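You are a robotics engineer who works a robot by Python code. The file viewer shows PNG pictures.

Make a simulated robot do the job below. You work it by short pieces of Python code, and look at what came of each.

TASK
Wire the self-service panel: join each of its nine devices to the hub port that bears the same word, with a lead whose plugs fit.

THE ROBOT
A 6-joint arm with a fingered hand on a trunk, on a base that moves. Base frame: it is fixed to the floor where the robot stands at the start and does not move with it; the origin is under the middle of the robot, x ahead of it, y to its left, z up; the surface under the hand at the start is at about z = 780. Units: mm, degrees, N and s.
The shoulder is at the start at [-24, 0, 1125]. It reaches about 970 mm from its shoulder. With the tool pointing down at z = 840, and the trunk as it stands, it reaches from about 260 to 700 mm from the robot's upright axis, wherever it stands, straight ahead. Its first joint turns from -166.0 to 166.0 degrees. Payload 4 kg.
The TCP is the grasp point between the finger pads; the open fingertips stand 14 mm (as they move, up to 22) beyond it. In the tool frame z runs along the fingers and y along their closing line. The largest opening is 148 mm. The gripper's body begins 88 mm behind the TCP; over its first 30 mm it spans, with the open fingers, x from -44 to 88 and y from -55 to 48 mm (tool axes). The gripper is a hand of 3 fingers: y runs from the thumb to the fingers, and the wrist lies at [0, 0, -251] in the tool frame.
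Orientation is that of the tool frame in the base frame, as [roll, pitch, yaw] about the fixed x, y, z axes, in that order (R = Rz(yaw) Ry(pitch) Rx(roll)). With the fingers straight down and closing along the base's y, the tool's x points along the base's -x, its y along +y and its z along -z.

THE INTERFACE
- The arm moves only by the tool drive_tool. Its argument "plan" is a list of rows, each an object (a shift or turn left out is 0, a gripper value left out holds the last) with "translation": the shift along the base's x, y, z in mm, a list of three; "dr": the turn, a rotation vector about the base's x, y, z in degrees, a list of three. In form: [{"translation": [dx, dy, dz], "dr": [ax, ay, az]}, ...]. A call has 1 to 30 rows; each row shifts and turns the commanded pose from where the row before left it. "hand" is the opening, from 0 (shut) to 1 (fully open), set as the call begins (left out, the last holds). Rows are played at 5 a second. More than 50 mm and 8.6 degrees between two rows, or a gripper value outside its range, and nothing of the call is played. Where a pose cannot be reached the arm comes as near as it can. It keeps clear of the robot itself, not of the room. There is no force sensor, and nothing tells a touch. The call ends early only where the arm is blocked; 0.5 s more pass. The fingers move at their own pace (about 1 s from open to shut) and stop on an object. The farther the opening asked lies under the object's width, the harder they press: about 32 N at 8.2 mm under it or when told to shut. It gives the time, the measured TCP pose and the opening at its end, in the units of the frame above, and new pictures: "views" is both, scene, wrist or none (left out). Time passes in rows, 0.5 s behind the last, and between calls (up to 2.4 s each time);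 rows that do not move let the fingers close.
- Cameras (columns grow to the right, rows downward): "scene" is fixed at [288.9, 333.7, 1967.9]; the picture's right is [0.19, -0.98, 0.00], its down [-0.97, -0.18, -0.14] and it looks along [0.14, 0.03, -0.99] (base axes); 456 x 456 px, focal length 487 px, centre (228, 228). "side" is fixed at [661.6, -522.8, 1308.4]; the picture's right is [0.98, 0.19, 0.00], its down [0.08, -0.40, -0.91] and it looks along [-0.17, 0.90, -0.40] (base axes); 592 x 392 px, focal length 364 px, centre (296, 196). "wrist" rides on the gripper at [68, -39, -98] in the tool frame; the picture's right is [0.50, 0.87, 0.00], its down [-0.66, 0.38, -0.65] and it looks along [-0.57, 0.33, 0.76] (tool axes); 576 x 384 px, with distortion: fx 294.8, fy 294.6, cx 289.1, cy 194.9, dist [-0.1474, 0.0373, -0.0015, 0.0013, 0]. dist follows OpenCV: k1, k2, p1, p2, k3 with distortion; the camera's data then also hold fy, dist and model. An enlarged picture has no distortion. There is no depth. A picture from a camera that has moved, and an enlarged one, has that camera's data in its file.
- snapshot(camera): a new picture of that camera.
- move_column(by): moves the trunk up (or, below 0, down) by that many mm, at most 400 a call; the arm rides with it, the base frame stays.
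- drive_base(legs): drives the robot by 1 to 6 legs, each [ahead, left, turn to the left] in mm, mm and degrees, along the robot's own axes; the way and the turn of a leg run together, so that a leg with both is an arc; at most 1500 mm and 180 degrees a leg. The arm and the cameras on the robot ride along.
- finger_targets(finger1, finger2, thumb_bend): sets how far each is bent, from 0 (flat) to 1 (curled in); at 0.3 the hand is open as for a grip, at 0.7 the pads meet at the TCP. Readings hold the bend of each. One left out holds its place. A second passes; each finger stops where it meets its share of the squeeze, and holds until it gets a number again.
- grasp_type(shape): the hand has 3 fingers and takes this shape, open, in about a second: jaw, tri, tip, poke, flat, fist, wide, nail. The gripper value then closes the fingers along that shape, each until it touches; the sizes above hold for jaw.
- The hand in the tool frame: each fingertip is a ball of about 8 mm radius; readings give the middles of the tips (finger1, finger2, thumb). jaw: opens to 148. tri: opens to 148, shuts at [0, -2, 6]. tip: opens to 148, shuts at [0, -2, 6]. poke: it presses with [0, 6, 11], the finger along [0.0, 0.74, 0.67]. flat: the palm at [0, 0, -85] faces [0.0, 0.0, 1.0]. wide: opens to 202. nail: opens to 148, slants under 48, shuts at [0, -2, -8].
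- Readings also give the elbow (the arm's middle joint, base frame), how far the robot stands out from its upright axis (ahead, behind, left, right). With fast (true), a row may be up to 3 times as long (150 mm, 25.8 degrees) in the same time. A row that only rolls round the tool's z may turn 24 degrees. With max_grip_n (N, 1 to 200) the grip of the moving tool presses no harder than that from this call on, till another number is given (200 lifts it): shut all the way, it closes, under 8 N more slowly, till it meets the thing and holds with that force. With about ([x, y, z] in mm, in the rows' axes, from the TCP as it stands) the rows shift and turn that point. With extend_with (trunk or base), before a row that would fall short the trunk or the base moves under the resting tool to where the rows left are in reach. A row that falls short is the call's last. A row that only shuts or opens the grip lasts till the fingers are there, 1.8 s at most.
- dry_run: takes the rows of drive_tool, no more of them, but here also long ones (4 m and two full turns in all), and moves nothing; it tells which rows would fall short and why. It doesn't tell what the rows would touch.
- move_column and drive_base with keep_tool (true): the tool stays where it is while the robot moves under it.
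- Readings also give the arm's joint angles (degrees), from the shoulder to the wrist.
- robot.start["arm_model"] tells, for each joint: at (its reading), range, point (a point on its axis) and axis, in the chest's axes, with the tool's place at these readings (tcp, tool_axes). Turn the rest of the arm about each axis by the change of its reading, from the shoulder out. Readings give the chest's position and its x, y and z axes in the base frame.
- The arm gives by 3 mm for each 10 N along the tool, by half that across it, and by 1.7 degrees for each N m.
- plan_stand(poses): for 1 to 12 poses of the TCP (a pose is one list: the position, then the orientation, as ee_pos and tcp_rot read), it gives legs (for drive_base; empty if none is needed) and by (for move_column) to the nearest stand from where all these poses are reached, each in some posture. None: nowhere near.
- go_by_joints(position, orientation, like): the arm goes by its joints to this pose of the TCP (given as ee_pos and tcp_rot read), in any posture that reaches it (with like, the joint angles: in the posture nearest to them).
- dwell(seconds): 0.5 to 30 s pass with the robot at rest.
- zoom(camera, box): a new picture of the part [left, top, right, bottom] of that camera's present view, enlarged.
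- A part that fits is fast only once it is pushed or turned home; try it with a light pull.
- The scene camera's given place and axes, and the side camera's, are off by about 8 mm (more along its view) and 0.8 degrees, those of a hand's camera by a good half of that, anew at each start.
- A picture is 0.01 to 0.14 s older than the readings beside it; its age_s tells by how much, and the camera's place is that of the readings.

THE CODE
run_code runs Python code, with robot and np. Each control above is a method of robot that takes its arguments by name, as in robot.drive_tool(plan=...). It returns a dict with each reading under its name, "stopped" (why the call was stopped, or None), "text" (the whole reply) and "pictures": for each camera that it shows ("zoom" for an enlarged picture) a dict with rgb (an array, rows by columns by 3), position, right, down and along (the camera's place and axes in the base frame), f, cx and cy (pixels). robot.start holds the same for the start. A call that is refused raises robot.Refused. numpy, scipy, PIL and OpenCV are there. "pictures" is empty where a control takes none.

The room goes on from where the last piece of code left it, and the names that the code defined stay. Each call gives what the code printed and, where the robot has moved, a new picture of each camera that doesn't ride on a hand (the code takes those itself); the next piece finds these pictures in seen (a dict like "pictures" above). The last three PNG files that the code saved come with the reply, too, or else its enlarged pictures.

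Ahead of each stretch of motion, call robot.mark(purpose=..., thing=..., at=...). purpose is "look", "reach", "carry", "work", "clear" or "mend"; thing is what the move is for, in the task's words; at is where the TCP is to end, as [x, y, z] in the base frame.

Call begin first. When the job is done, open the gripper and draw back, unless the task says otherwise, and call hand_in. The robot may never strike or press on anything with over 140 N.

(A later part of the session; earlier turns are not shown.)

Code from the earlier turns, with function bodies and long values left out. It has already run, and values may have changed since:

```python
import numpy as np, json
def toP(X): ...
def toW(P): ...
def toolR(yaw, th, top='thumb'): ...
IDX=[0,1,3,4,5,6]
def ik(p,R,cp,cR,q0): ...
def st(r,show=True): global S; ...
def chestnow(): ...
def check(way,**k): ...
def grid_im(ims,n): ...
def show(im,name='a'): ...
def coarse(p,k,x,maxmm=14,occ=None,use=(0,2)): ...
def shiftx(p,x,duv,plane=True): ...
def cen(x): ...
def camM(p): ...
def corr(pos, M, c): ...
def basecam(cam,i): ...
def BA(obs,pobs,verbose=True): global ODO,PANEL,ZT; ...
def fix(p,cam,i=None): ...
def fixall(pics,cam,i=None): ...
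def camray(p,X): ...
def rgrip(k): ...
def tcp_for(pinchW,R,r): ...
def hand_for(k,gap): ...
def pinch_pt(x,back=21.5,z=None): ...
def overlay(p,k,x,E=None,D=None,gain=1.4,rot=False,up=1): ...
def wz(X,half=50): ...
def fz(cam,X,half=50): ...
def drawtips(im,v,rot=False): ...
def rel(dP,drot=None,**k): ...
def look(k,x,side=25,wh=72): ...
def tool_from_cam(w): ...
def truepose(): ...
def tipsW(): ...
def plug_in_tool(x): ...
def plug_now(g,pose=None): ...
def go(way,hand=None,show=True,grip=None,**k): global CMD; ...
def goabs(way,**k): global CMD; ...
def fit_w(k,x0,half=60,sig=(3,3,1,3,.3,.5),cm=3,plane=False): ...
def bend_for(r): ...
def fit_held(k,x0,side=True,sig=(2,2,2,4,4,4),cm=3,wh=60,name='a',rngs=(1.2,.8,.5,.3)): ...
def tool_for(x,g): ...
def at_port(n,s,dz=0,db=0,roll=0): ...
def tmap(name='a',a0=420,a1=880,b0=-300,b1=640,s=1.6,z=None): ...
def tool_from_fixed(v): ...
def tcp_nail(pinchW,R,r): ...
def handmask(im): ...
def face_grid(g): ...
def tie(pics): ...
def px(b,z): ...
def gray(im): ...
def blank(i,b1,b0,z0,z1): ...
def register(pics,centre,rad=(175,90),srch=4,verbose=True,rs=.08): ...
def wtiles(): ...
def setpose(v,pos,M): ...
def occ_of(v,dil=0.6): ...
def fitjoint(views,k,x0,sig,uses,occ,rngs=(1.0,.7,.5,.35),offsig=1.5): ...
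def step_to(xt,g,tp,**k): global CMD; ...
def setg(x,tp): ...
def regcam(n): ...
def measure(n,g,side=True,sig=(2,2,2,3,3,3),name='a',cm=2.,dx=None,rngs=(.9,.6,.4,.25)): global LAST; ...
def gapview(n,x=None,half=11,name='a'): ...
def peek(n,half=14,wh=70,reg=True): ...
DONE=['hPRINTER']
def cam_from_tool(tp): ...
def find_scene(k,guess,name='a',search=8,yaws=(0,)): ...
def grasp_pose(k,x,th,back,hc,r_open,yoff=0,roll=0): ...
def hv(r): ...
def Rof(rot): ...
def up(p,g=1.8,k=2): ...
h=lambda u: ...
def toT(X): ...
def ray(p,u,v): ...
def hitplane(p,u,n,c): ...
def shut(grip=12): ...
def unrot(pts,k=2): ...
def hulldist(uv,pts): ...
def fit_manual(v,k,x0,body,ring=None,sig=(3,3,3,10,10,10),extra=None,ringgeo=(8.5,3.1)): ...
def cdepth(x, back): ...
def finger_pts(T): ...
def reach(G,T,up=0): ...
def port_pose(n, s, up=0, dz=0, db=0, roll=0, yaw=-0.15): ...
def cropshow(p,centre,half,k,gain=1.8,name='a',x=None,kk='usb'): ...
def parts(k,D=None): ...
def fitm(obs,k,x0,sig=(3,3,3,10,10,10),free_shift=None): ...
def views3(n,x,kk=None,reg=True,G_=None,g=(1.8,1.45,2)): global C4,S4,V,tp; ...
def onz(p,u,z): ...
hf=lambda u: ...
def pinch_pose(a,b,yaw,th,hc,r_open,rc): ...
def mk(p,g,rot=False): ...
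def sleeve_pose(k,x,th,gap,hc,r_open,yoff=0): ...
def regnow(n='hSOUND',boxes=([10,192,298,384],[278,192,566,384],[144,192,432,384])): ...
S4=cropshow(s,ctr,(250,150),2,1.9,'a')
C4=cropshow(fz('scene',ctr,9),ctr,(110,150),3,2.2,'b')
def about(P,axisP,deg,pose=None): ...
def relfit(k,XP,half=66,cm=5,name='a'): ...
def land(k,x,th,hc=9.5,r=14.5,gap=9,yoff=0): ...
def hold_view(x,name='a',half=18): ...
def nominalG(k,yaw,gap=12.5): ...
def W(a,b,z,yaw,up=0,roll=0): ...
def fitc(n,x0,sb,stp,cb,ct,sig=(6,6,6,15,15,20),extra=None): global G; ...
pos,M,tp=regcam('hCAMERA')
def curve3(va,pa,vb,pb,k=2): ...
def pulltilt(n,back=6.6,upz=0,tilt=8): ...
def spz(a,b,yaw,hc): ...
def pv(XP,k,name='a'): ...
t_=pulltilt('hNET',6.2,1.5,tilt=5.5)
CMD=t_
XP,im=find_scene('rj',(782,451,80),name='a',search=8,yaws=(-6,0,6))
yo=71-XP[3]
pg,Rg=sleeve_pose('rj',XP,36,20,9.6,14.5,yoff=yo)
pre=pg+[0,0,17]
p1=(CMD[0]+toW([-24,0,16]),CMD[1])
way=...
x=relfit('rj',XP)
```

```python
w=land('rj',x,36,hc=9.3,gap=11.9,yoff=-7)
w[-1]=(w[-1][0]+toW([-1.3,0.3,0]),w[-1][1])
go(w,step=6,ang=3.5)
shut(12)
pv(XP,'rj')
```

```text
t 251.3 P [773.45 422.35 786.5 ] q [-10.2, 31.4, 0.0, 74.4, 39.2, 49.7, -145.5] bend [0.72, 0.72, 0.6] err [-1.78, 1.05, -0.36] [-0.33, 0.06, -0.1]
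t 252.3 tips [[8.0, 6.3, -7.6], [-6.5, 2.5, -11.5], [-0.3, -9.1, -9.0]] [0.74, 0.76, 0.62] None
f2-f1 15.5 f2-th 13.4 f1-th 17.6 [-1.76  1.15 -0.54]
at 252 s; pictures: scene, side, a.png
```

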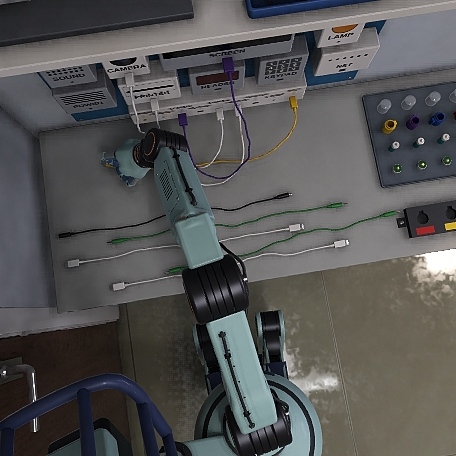

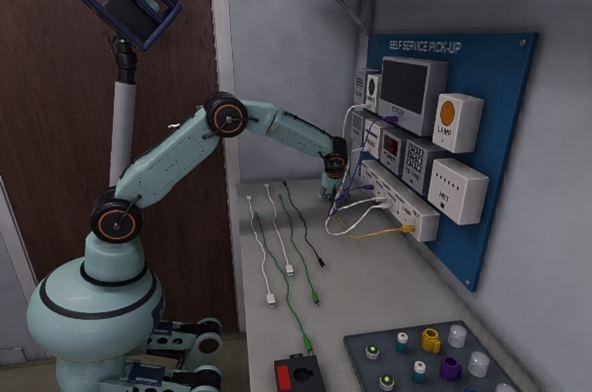

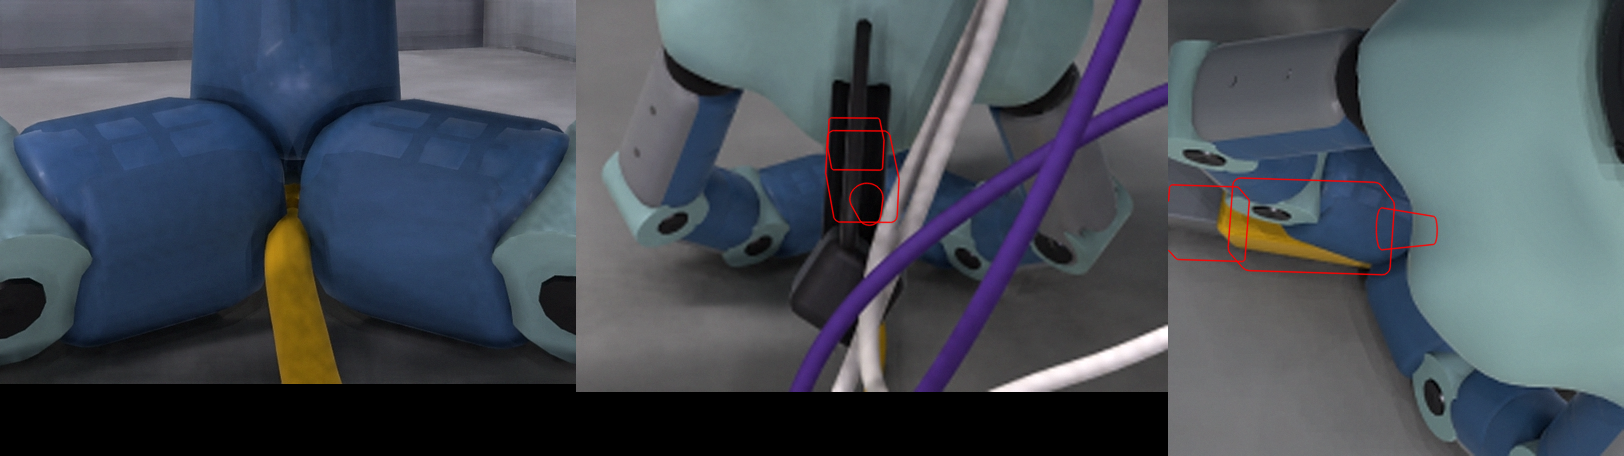

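```python
G=nominalG('rj',x[3]-7,gap=13.5)
robot.mark(purpose='carry',thing='yellow lead, second plug to device NET',at=[float(v) for v in tool_for(port_pose('NET',15),G)[0]])
rel([-8,-3,22],step=9)
hold_view(plug_now(G,CMD));print(S['fingertips'])
```

```text
t 253.4 P [766.04 419.31 808.88] q [-10.0, 28.6, 0.0, 75.7, 38.5, 50.9, -144.5] bend [0.74, 0.76, 0.62] err [-1.19, 1.01, 0.02] [-0.31, -0.01, -0.2]
[[7.5, 5.6, -8.6], [-6.5, 2.5, -11.5], [-0.3, -9.1, -9.0]]
at 253 s; pictures: scene, side, a.png
```

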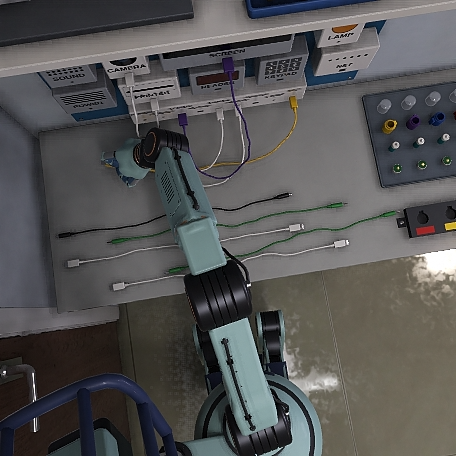

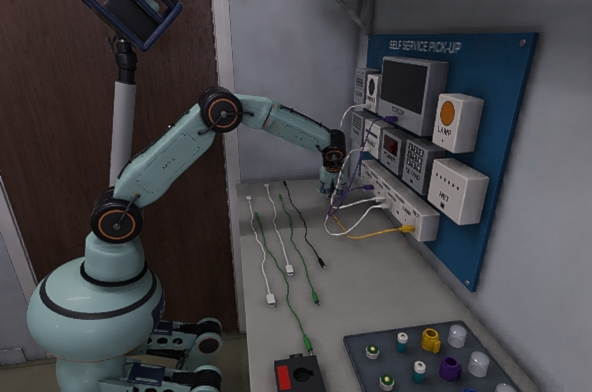

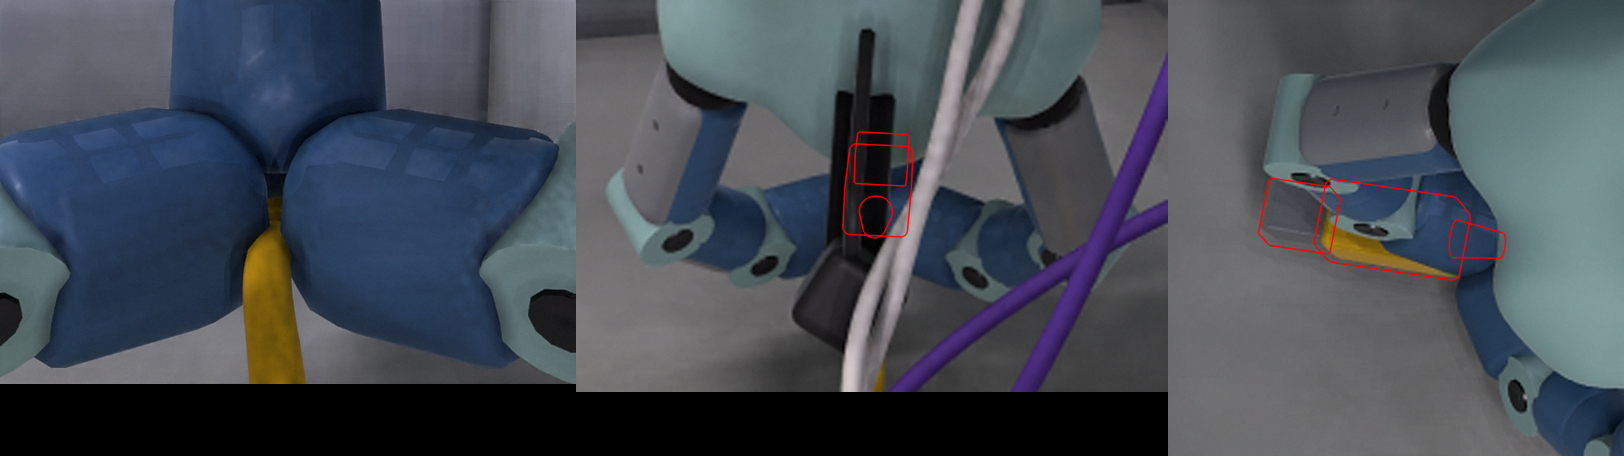

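```python
way=[W(707,431,822,65),W(621,326,826,45),W(612,204,880,20),W(650,26,970,8),W(742,-105,995,0),tool_for(port_pose('NET',15,0,roll=0),G)]
o=check(way,step=32,ang=6);np.set_printoptions(precision=1);print(o[::2]);np.set_printoptions(precision=2)
if o[:,6].max()<1 and abs(o[:,5]).max()<165:
    go(way[:4],step=32,ang=6)
    print(S['fingertips']);tmap('a')
```

```text
[[ -10.3   25.3   81.5   39.9   48.  -145.2    0.   749.2  417.3  812.9  699.9  278.3 1015.9]
 [ -10.6   14.6   98.6   43.9   39.6 -146.     0.   691.7  401.5  822.7  628.4  268.2 1025.8]
 [  -8.6    5.   113.8   49.9   31.7 -147.5    0.   641.7  362.8  824.5  558.2  241.2 1027.6]
 [  -3.9   -2.8  125.    56.2   27.7 -150.2    0.   602.5  312.2  826.1  500.9  205.2 1029.2]
 [   1.3   -8.8  129.9   55.8   25.4 -143.9    0.   588.   261.1  840.6  467.5  176.  1043.6]
 [   6.9  -14.4  130.2   47.3   25.8 -128.7    0.   583.4  209.3  871.6  448.2  150.2 1074.7]
 [  15.2  -16.5  127.2   44.1   31.5 -124.6    0.   583.4  156.9  901.   442.6  112.8 1104. ]
 [  24.4  -15.3  120.7   43.3   39.4 -124.7    0.   592.4  101.5  933.6  449.    66.7 1136.7]
 [  31.5  -11.6  112.4   42.4   45.4 -123.5    0.   608.9   46.8  961.5  463.5   21.6 1164.6]
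 [  36.3   -5.8  103.5   41.7   49.1 -121.8    0.   631.4   -6.1  977.9  484.8  -22.6 1180.9]
 [  39.7    2.2   91.7   40.2   52.6 -118.6    0.   663.6  -64.1  990.1  516.3  -72.5 1193.2]
 [  39.4   10.8   78.4   36.6   54.5 -111.4    0.   708.5 -104.1  995.6  561.  -104.5 1198.7]
 [  36.7   20.9   61.9   32.4   58.1 -104.1    0.   767.3 -120.4  995.2  619.8 -120.1 1198.3]]
t 257.4 P [616.96  21.3  969.03] q [34.1, -9.2, 0.0, 108.5, 42.3, 47.4, -122.6] bend [0.73, 0.76, 0.63] err [-2.09, -0.35, -1.57] [0.16, -0.13, -0.2]
[[7.8, 5.9, -6.7], [-4.7, 2.9, -9.9], [0.6, -9.5, -7.9]]
at 258 s; pictures: scene, side, a.png
```

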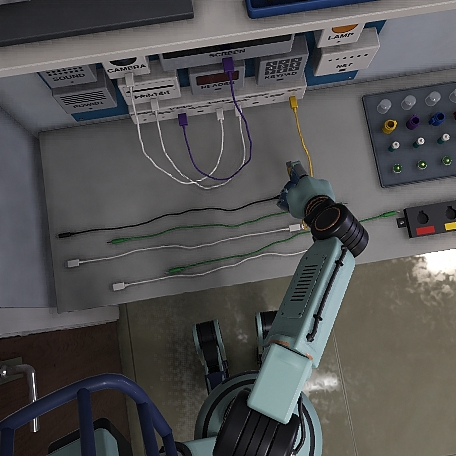

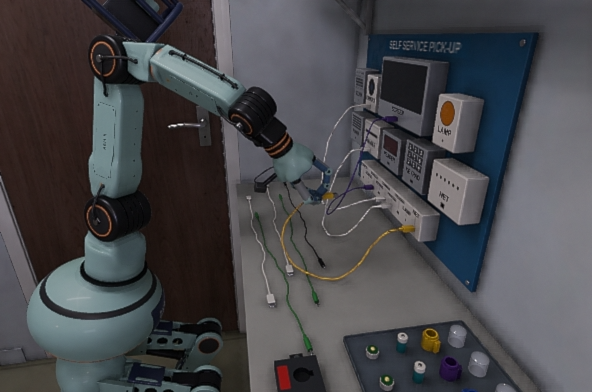

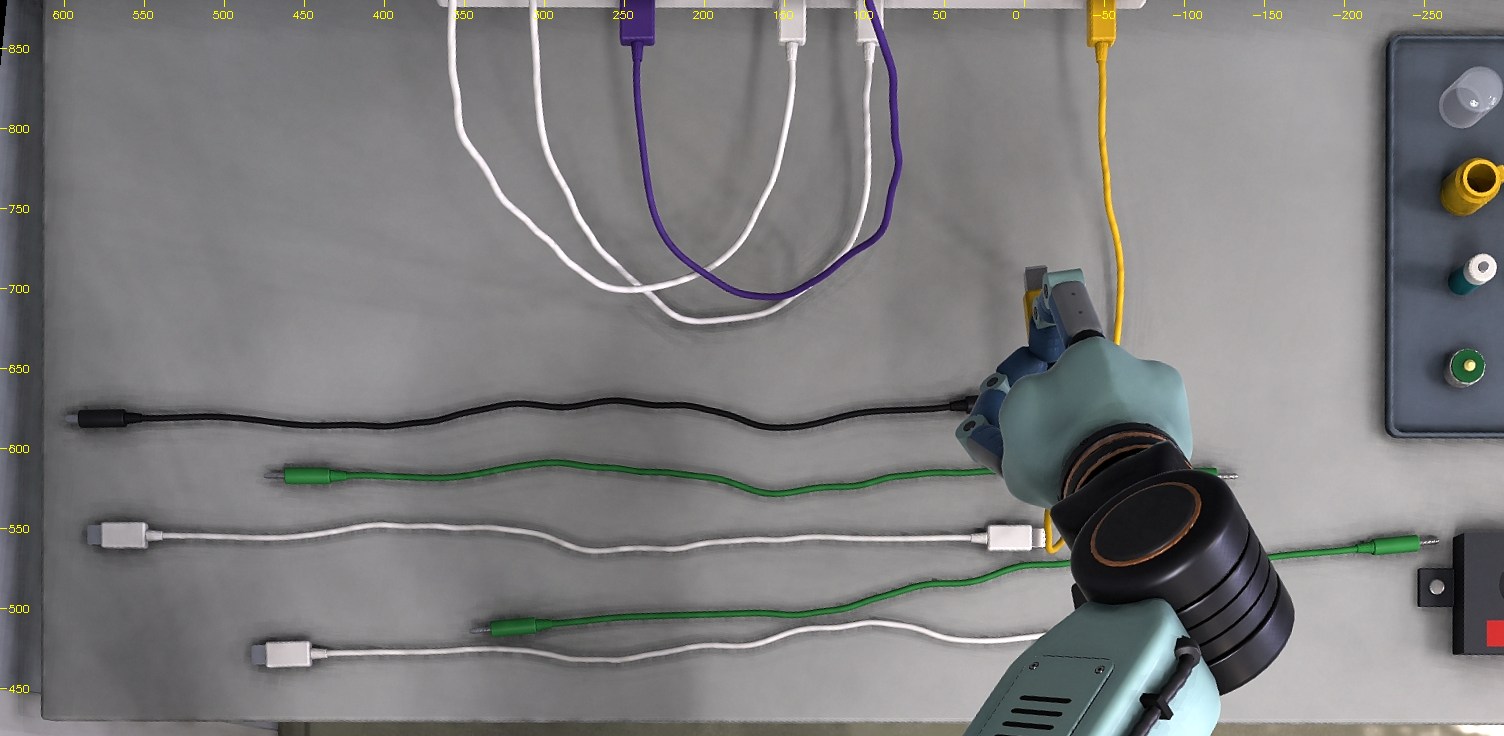

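```python
go(way[4:],step=32,ang=6)
x=views3('NET',None,G_=G,g=(2.1,2.2,2));print(S['fingertips'])
```

```text
t 259.8 P [ 778.94 -120.97  994.57] q [36.0, 23.4, 0.0, 57.5, 31.4, 59.8, -102.2] bend [0.73, 0.76, 0.63] err [-1.71, 0.62, -0.34] [0.23, 0.16, 0.19]
register 80 shift [1.17, -0.99, 0.32] rot [-0.02, 0.05, -0.05] res 0.06 out 3
assumed [ 811.36 -121.78  994.26    0.1    -0.14    0.2 ] tip-port [-15.54  -0.06  -0.07]
[[7.8, 5.9, -6.7], [-4.7, 2.9, -9.9], [0.1, -8.8, -6.9]]
at 260 s; pictures: scene, side, b.png, a.png
```

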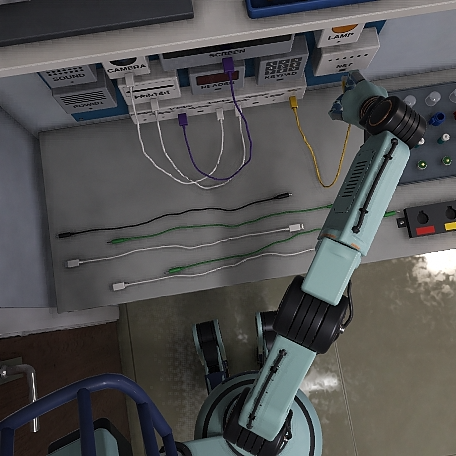

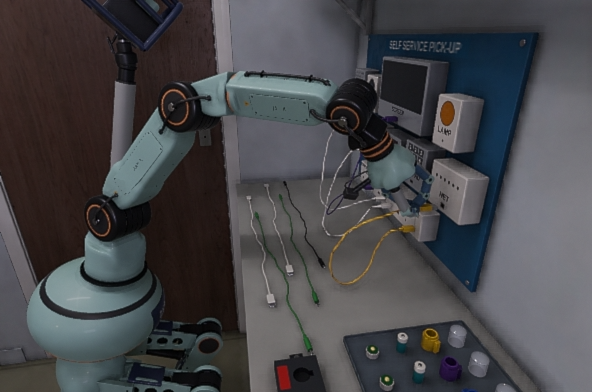

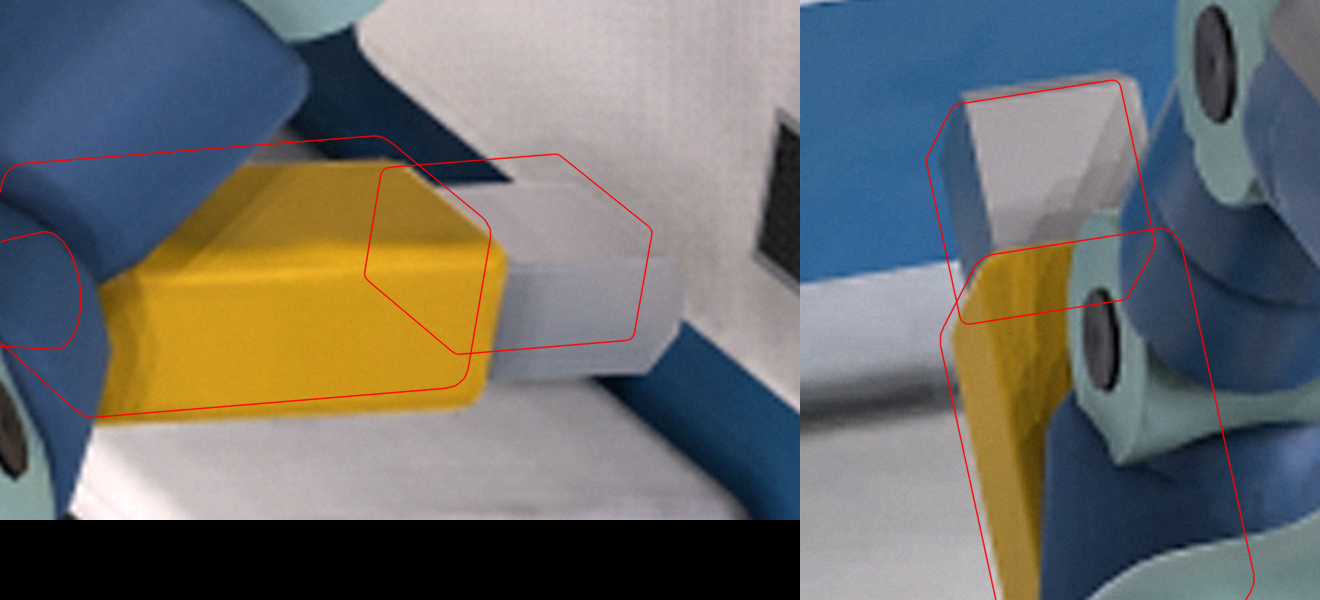

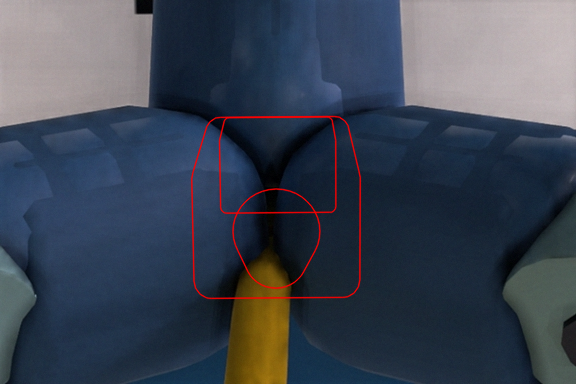

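```python
x=fitc('NET',x+[1,-.5,-1,0,-2,0],[(260,166),(330,162),(390,160),(440,195),(475,224),(506,275),(497,335),(488,385),(450,408),(300,416),(120,425)],
 [(470,184),(560,181),(620,216),(655,245),(520,380),(630,375)],
 [(956,370),(975,470),(998,570),(960,308),(975,275),(1010,247),(1050,241)],[(1000,87),(1080,76),(952,115),(940,165),(955,240),(1143,110)])
im=np.zeros((600,1320,3),np.uint8);im[:520,:800]=overlay(S4,'rj',x,gain=2.0);im[:,800:]=overlay(C4,'rj',x,gain=2.0);show(im,'b')
```

```text
fit [ 812.21 -122.93  993.04   -1.12   -1.58   -0.76    0.01    0.01   -0.      0.01] sd [0.28 0.28 0.33 0.51 0.55 1.35] 
 res [-0.2, 0.1, -0.1, -1.3, -1.4, 0.1, 0.7, 0.8, -1.0, -0.8, -0.7, 1.0, 0.8, -0.0, -0.2, 1.0, 1.1, 0.2, 0.6, -0.3, -0.2, -0.3, -1.0, -0.9, 1.5, 1.4, 0.9, 0.1, 0.1, 1.4]
tips [[-39.4, 9.3, 4.2], [-33.8, 0.4, 12.2], [-39.7, -7.3, 3.6]] theta_eff 37.4 knuckles [-21.8 -20.5]
tip end - port [-14.69  -1.45  -1.58]
at 260 s; pictures: b.png
```

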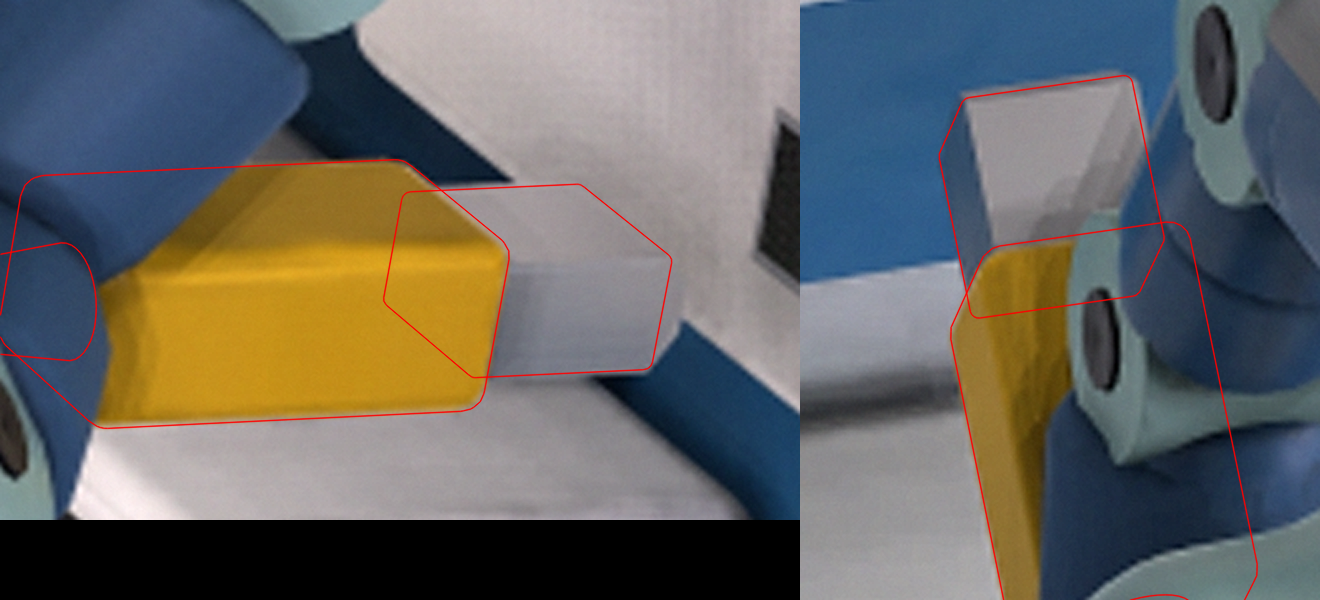

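```python
robot.mark(purpose='work',thing='yellow lead plug into device NET',at=[float(v) for v in tool_for(port_pose('NET',-11.5),G)[0]])
step_to(port_pose('NET',2.6,0,dz=.2,roll=0),G,tp,step=4,ang=2.5)
x=views3('NET',None,G_=G,g=(2.0,2.0,2));print(S['fingertips'])
```

```text
t 261.3 P [ 791.92 -120.39  994.6 ] q [35.8, 24.7, 0.0, 55.7, 33.1, 59.5, -102.8] bend [0.73, 0.76, 0.63] err [-0.23, 0.75, -0.92] [-0.09, 0.04, -0.56]
register 81 shift [0.12, -0.9, 1.2] rot [0.08, 0.09, -0.01] res 0.044 out 6
assumed [ 824.14 -121.88  994.54   -0.62   -0.12   -0.08] tip-port [-2.76 -0.3   0.21]
[[7.8, 5.9, -6.7], [-4.7, 2.9, -9.9], [-0.8, -8.4, -7.2]]
at 261 s; pictures: scene, side, b.png, a.png
```

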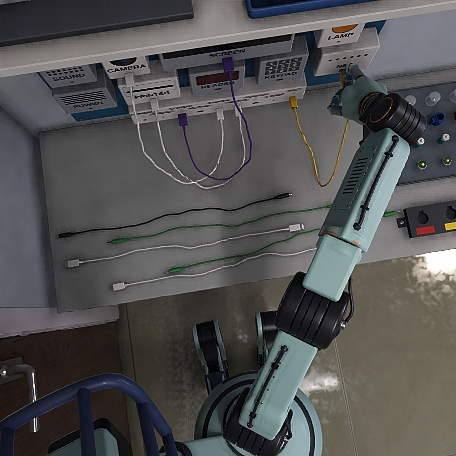

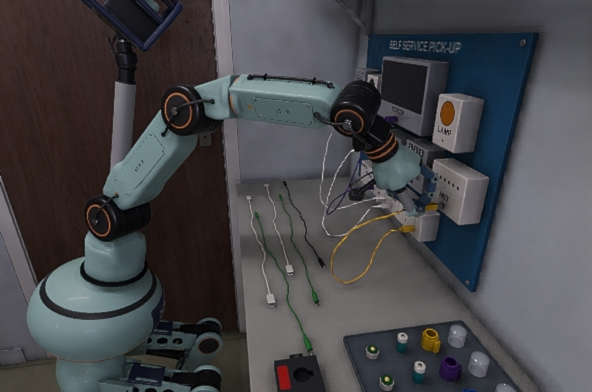

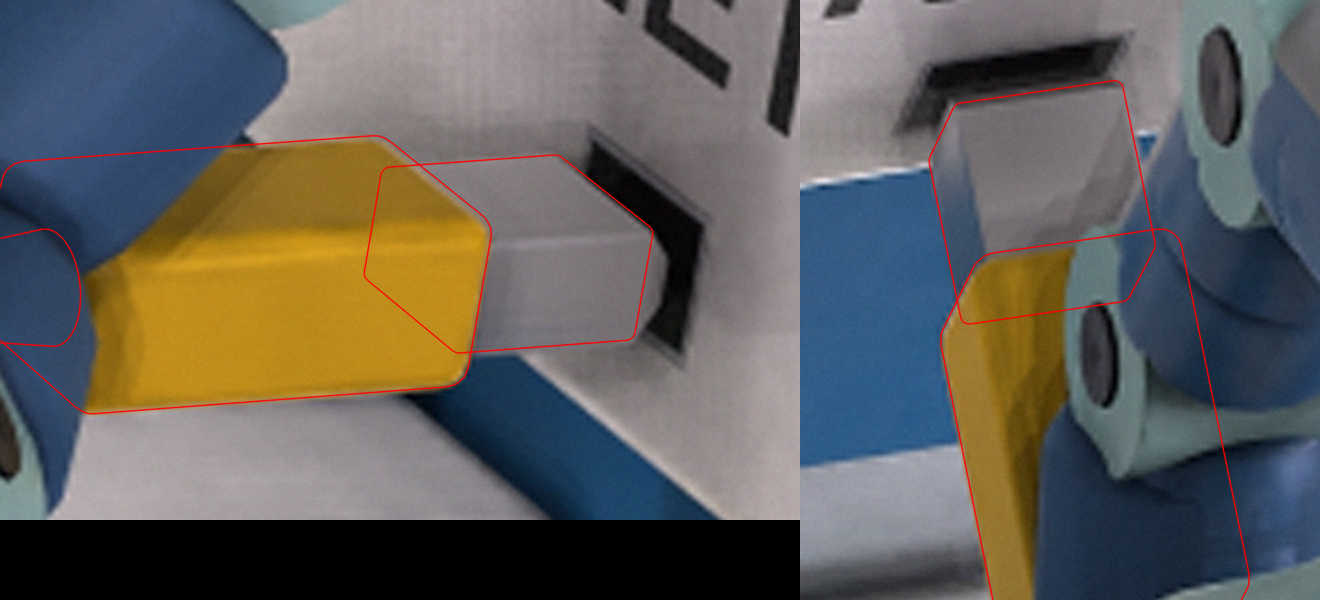

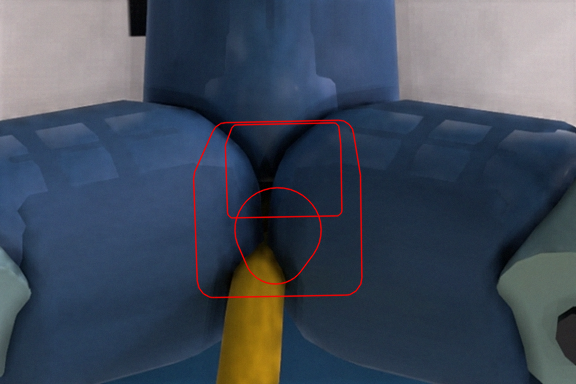

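```python
CMD=tp
rel([7.2,0.3,-0.3],step=3.5)
x=views3('NET',None,G_=G,g=(2.0,2.0,2))
```

```text
t 262.5 P [ 795.75 -120.39  994.94] q [35.4, 25.9, 0.0, 53.4, 32.5, 60.2, -101.7] bend [0.73, 0.76, 0.63] err [-3.44, 0.39, -0.39] [0.07, -0.1, -0.08]
register 72 shift [2.04, -0.94, 1.34] rot [0.09, 0.11, -0.09] res 0.046 out 5
assumed [ 829.9  -121.85  995.01   -0.57   -0.11   -0.08] tip-port [ 3.   -0.26  0.69]
at 263 s; pictures: scene, side, b.png, a.png
```

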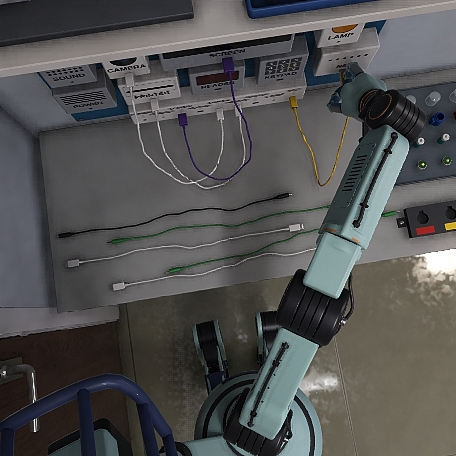

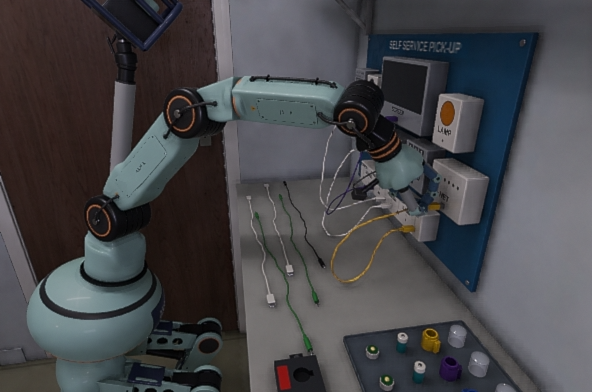

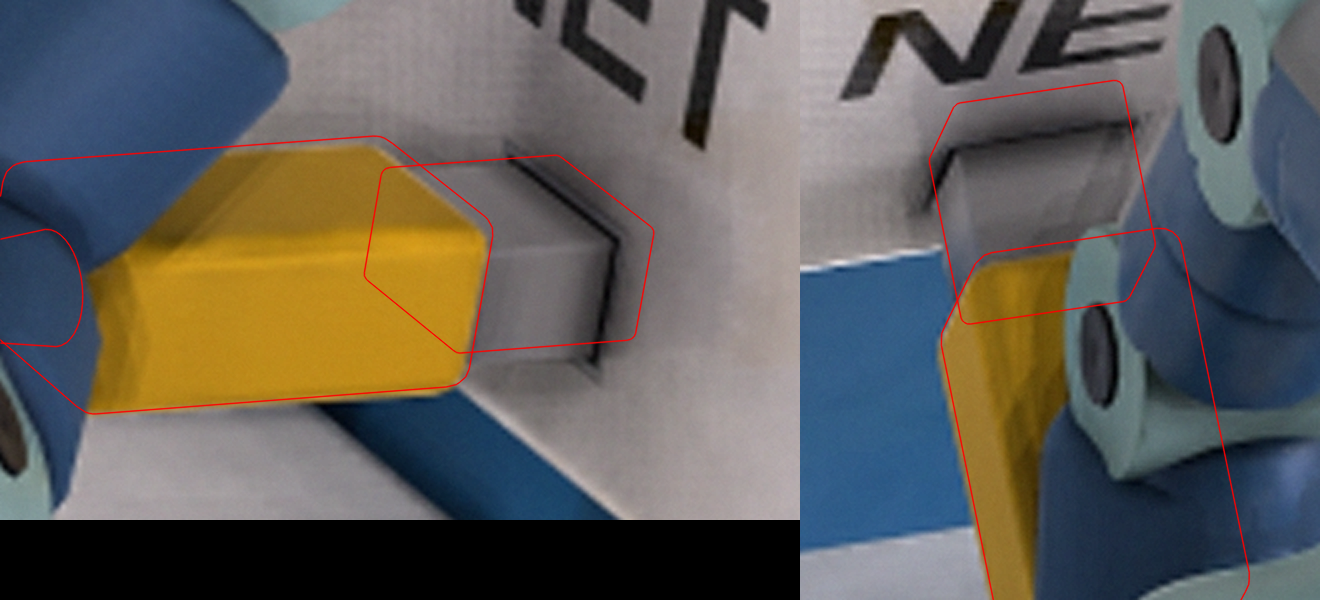

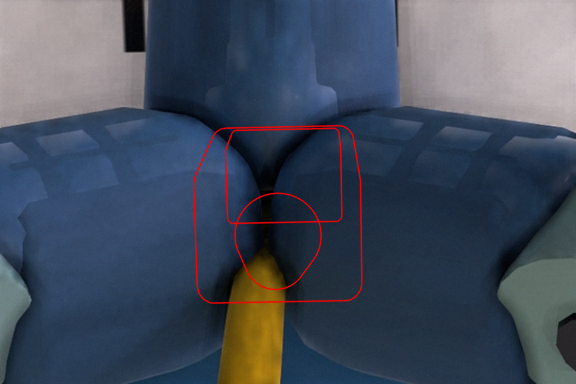

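```python
rel([13.0,0.2,-1.9],step=3.5)
x=views3('NET',port_pose('NET',-11.5),g=(2.0,2.0,2))
print(toP(tp[0]),toP(tp[0]-CMD[0]),plug_now(G,tp),S['fingertips'])
```

```text
t 264.1 P [ 806.9  -119.58  994.52] q [34.7, 28.2, 0.0, 49.6, 31.5, 61.2, -100.1] bend [0.73, 0.76, 0.63] err [-5.29, 1.0, 1.09] [0.11, 0.01, -0.08]
register 55 shift [1.11, -1.86, 0.48] rot [-0.03, 0.04, -0.1] res 0.047 out 5
assumed [ 838.4  -121.67  994.31   -0.15    0.      0.  ] tip-port [11.5 -0.   0. ]
[ 808.03 -121.36  995.07] [-4.16 -0.78  1.65] [ 840.17 -122.17  994.     -0.64   -0.09   -0.07] [[8.1, 5.1, -7.2], [-4.7, 2.9, -9.9], [-0.5, -8.7, -7.5]]
at 264 s; pictures: scene, side, b.png, a.png
```

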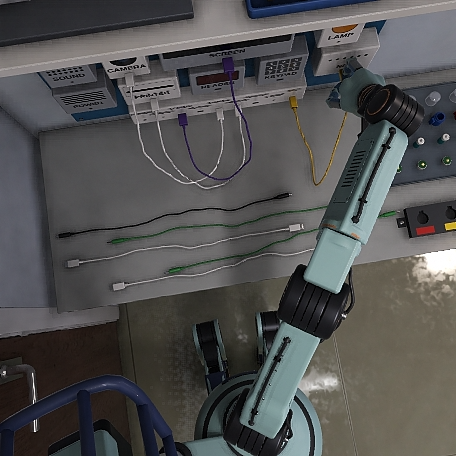

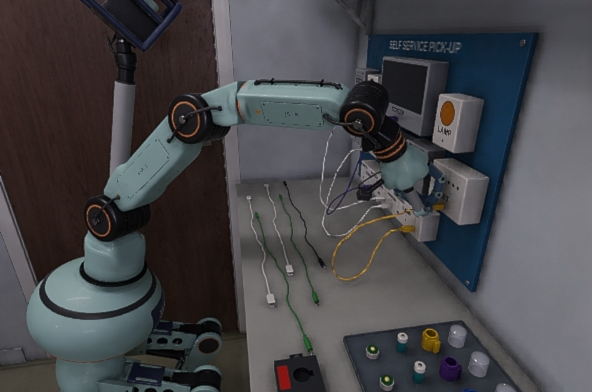

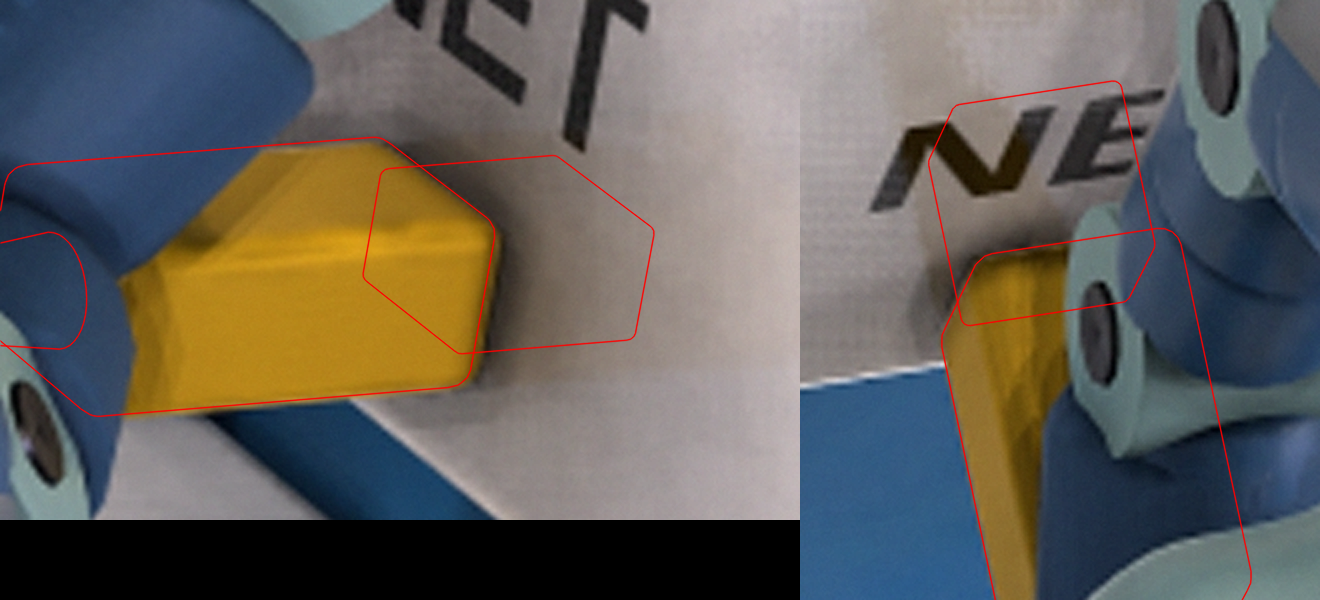

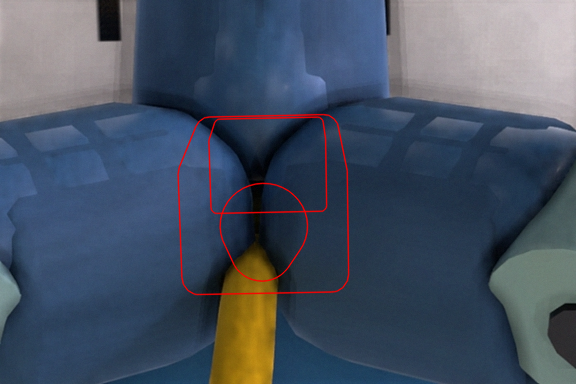

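```python
t_=pulltilt('NET',6.2,1.6,tilt=6)
print(toP(t_[0]),S['fingertips'])
tmap('a')
```

```text
register 47 shift [-0.04, -0.94, 0.5] rot [-0.06, 0.04, -0.12] res 0.038 out 5
tcp-cmd [ 0.73  0.08 -0.34]
[ 806.94 -120.5   995.17] [[8.8, 5.9, -6.4], [-4.7, 2.9, -9.9], [-0.5, -8.7, -7.5]]
at 265 s; pictures: scene, side, b.png, a.png
```

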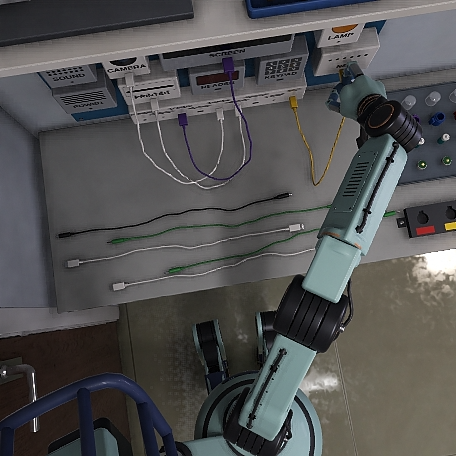

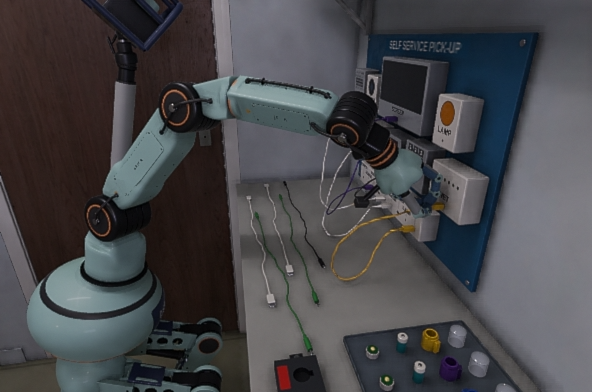

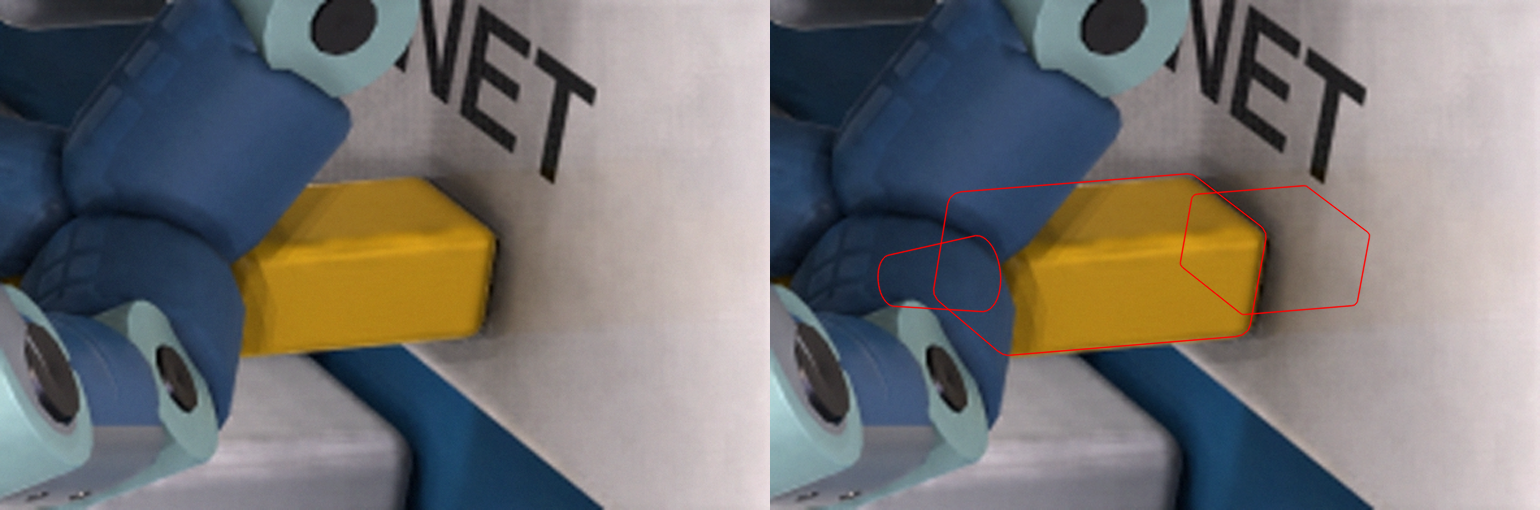

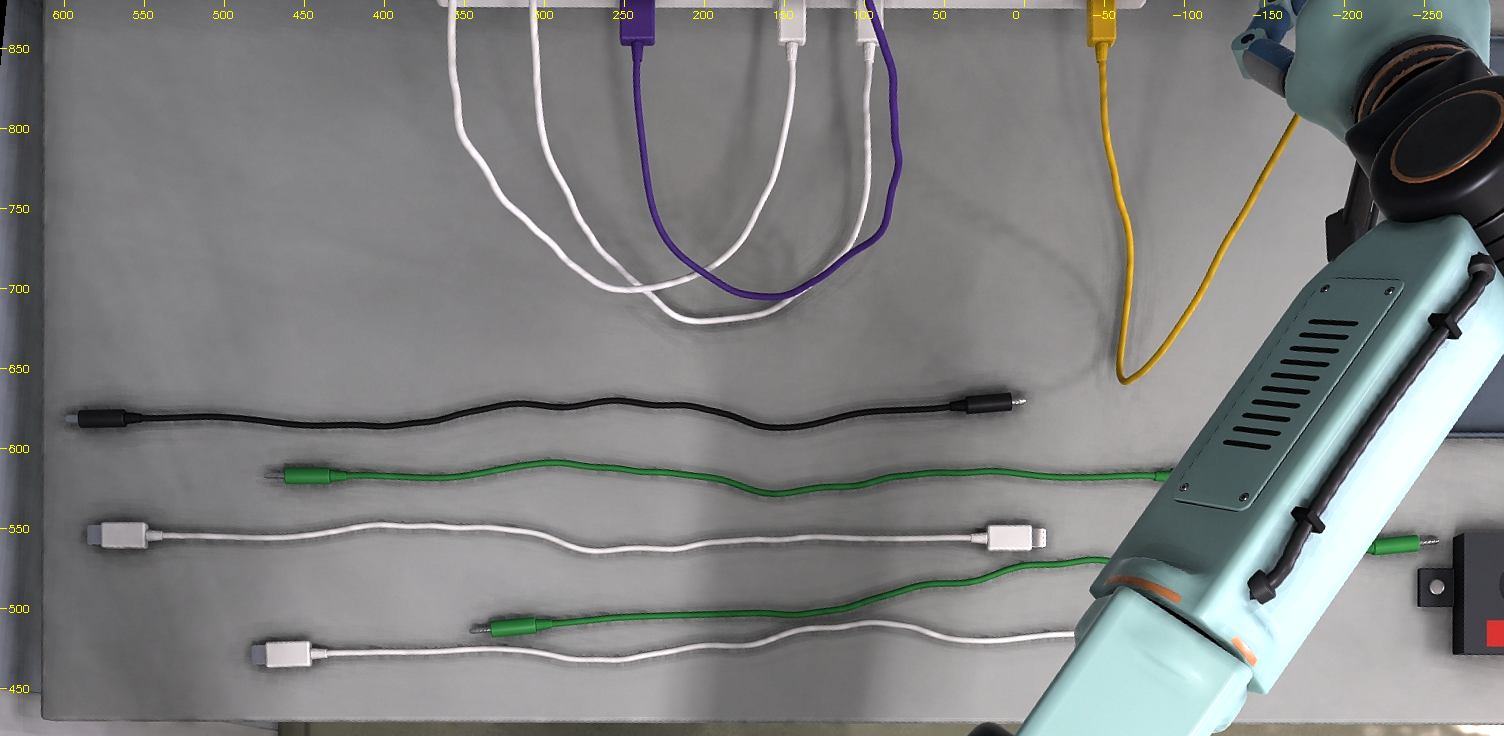

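```python
CMD=t_;DONE.append('NET')
cp,cR=chestnow()
def qfor(a,b,yaw,th=35):
    p,R=pinch_pose(a,b,yaw,th,9.5,14.5,14.5)
    q=np.array([-10,10,0,100,45,40,-145.]) if yaw>0 else np.array([10,10,0,100,-40,40,30.])
    q,e=ik(p,R,cp,cR,q);return np.round(q[IDX]),round(e,1)
for nm,a,b,ys in(('5L',619,551,(90,82,75)),('6L',583,424,(90,82,75)),('7L',546,538,(90,80,70)),('8L',489,299,(90,80,70)),('9L',471,436,(90,80,70)),('5R',629,48,(-90,)),('6R',582,-80,(-90,)),('7R',544,35,(-90,)),('8R',537,-206,(-85,)),('9R',486,-67,(-90,))):
    print(nm,[(y,*qfor(a,b,y)) for y in ys])
print([ (j['range']) for j in robot.start['arm_model']['joints']] if 'joints' in robot.start['arm_model'] else robot.start['arm_model'])
XL,im1=find_scene('barrel',(619,590,90),name=None);XR,im2=find_scene('barrel',(629,9,-88),name=None);show(grid_im([im1,im2],2),'a')
```

```text
5L [(90, array([ -27.,   23.,   92.,   38.,   43., -150.]), np.float64(0.0)), (82, array([ -29.,   21.,   96.,   39.,   36., -144.]), np.float64(0.0)), (75, array([ -30.,   20.,   99.,   38.,   30., -138.]), np.float64(0.0))]
6L [(90, array([ -15.,   13.,  109.,   45.,   45., -169.]), np.float64(0.0)), (82, array([ -15.,   11.,  113.,   48.,   40., -165.]), np.float64(0.0)), (75, array([ -16.,    9.,  116.,   51.,   34., -161.]), np.float64(0.0))]
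7L [(90, array([ -30.,   15.,  108.,   43.,   36., -155.]), np.float64(0.0)), (80, array([ -32.,   13.,  112.,   45.,   28., -148.]), np.float64(0.0)), (70, array([ -34.,   11.,  115.,   44.,   19., -137.]), np.float64(0.0))]
8L [(90, array([  -3.,   -2.,  126.,   39.,   50., -172.]), np.float64(40.0)), (80, array([  -1.,   -4.,  131.,   46.,   44., -172.]), np.float64(27.4)), (70, array([  -1.,   -7.,  136.,   54.,   39., -172.]), np.float64(16.7))]
9L [(90, array([ -21.,    1.,  129.,   52.,   36., -172.]), np.float64(1.3)), (80, array([ -23.,   -1.,  133.,   58.,   29., -168.]), np.float64(0.0)), (70, array([ -26.,   -3.,  136.,   64.,   21., -164.]), np.float64(0.0))]
5R [(-90, array([  0.,  16., 102., -43.,  57.,  57.]), np.float64(0.0))]
6R [(-90, array([ 17.,  13., 108., -45.,  44.,  46.]), np.float64(0.0))]
7R [(-90, array([  2.,   6., 119., -47.,  50.,  62.]), np.float64(0.0))]
8R [(-85, array([ 35.,  15., 108., -42.,  29.,  26.]), np.float64(0.0))]
9R [(-90, array([ 20.,   2., 127., -51.,  38.,  53.]), np.float64(0.0))]
{'at': [-44.48, 4.84, 0.0, 87.4, -5.38, 82.34, -45.04], 'range': [[-164.0, 164.0], [-84.0, 118.0], [0.0, 0.0], [2.0, 147.0], [-164.0, 164.0], [-115.0, 115.0], [-172.0, 172.0]], 'point': [[30.0, 0.0, -167.5], [30.0, 0.0, 0.0], [36.8, 6.6, 111.9], [79.6, 48.7, 369.9], [159.5, 127.1, 403.5], [327.0, 291.7, 394.3], [336.3, 291.7, 325.0]], 'axis': [[0.0, 0.0, -1.0], [-0.7007, 0.7134, 0.0], [0.0, 0.0, 0.0], [-0.7007, 0.7134, 0.0], [0.7129, 0.7002, -0.0391], [-0.7002, 0.7077, -0.0937], [0.1327, 0.0, -0.9912]], 'slides': [False, False, False, False, False, False, False], 'tcp': [360.3, 291.7, 145.9], 'tool_axes': [[-0.9912, 0.0002, -0.1327], [0.0002, 1.0, 0.0001], [0.1327, 0.0, -0.9912]]}
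scene [617.79 589.59 784.77  91.16   0.     0.  ] 0.43
scene [628.13  14.49 784.77 -85.63   0.    -0.  ] 0.34
at 265 s; pictures: a.png
```

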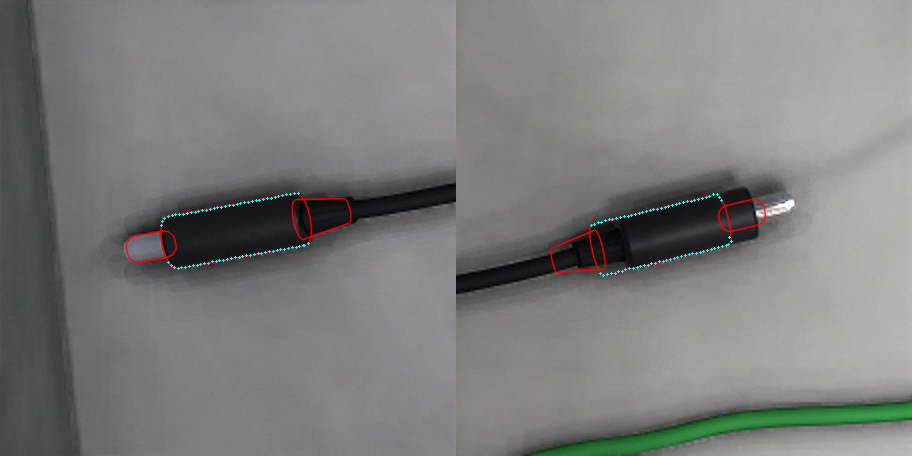

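```python
XP=XL.copy();KK='barrel'
pg,Rg=sleeve_pose('barrel',XP,35,20,9.5,14.5,yoff=-1);pre=pg+[0,0,18]
p1=(CMD[0]+toW([-24,0,16]),CMD[1])
way=[p1,(toW([700,-85,1030]),toolR(4,40,'f2')),(toW([620,100,1005]),toolR(28,36,'f2')),(toW([606,370,915]),toolR(62,35,'f2')),(toW([616,510,840]),toolR(85,35,'f2')),(pre,Rg)]
o=check(way,step=42,ang=7.5);np.set_printoptions(precision=1);print(o[::2]);np.set_printoptions(precision=2);print(toP(pre))
if o[:,6].max()<1 and abs(o[:,5]).max()<168:
    robot.mark(purpose='clear',thing='yellow lead plug in device NET',at=[float(v) for v in p1[0]])
    go([p1],hand=hv(14.5),step=14)
    robot.mark(purpose='reach',thing='black lead, first plug',at=[float(v) for v in pg])
    go(way[1:],step=42,ang=7.5)
    x=relfit('barrel',XP)
    s=gapview('NET',name='b')
```

```text
[[  37.4   20.7   63.8   41.2   53.1 -110.8    0.   787.9 -121.7 1008.7  615.1 -126.9 1190.6]
 [  40.3    8.7   78.2   42.2   56.  -116.5    0.   712.8  -91.  1029.3  549.7 -101.2 1219.8]
 [  41.2    0.3   89.5   44.8   59.8 -126.8    0.   660.   -40.7 1026.2  506.4  -72.4 1222.1]
 [  34.6   -7.3   99.3   43.8   59.9 -131.2    0.   631.6   45.4 1014.4  490.8   -9.8 1214.7]
 [  25.3  -11.8  105.4   41.7   58.4 -132.8    0.   615.1  126.4  999.4  489.4   49.7 1202.7]
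 [  14.1  -13.1  109.7   40.    54.4 -133.8    0.   606.7  204.9  977.6  496.7  108.6 1181.6]
 [   1.8  -10.9  111.5   38.    49.2 -134.     0.   604.6  284.6  949.5  513.3  171.8 1154.3]
 [  -9.1   -5.4  110.2   36.7   45.  -135.2    0.   605.8  362.3  918.3  535.9  236.3 1123.8]
 [ -17.2    3.2  105.3   36.8   44.  -140.4    0.   610.   437.   883.5  567.2  299.6 1089.1]
 [ -23.3   13.9   97.2   36.9   45.3 -146.7    0.   615.9  507.9  841.4  602.4  364.6 1047. ]
 [ -26.7   21.3   91.9   37.1   44.8 -149.6    0.   618.7  552.1  804.4  619.1  408.2 1010. ]]
[618.73 552.13 804.37]
t 266.6 P [ 781.08 -119.21 1011.34] q [37.8, 19.7, 0.0, 64.8, 41.6, 53.3, -111.2] bend [0.72, 0.72, 0.6] err [-1.85, 1.29, 0.17] [0.09, 0.02, -0.08]
t 271.1 P [617.51 553.35 804.08] q [-26.8, 21.1, 0.0, 92.2, 37.3, 44.5, -149.5] bend [0.72, 0.72, 0.6] err [-1.23, 1.23, -0.29] [0.04, -0.02, -0.34]
plug in the command frame [618.97 588.11 785.54  91.38   0.73   0.01] minus scene [ 1.18 -1.48  0.77  0.23] 55
at 271 s; pictures: scene, side, a.png, b.png
```

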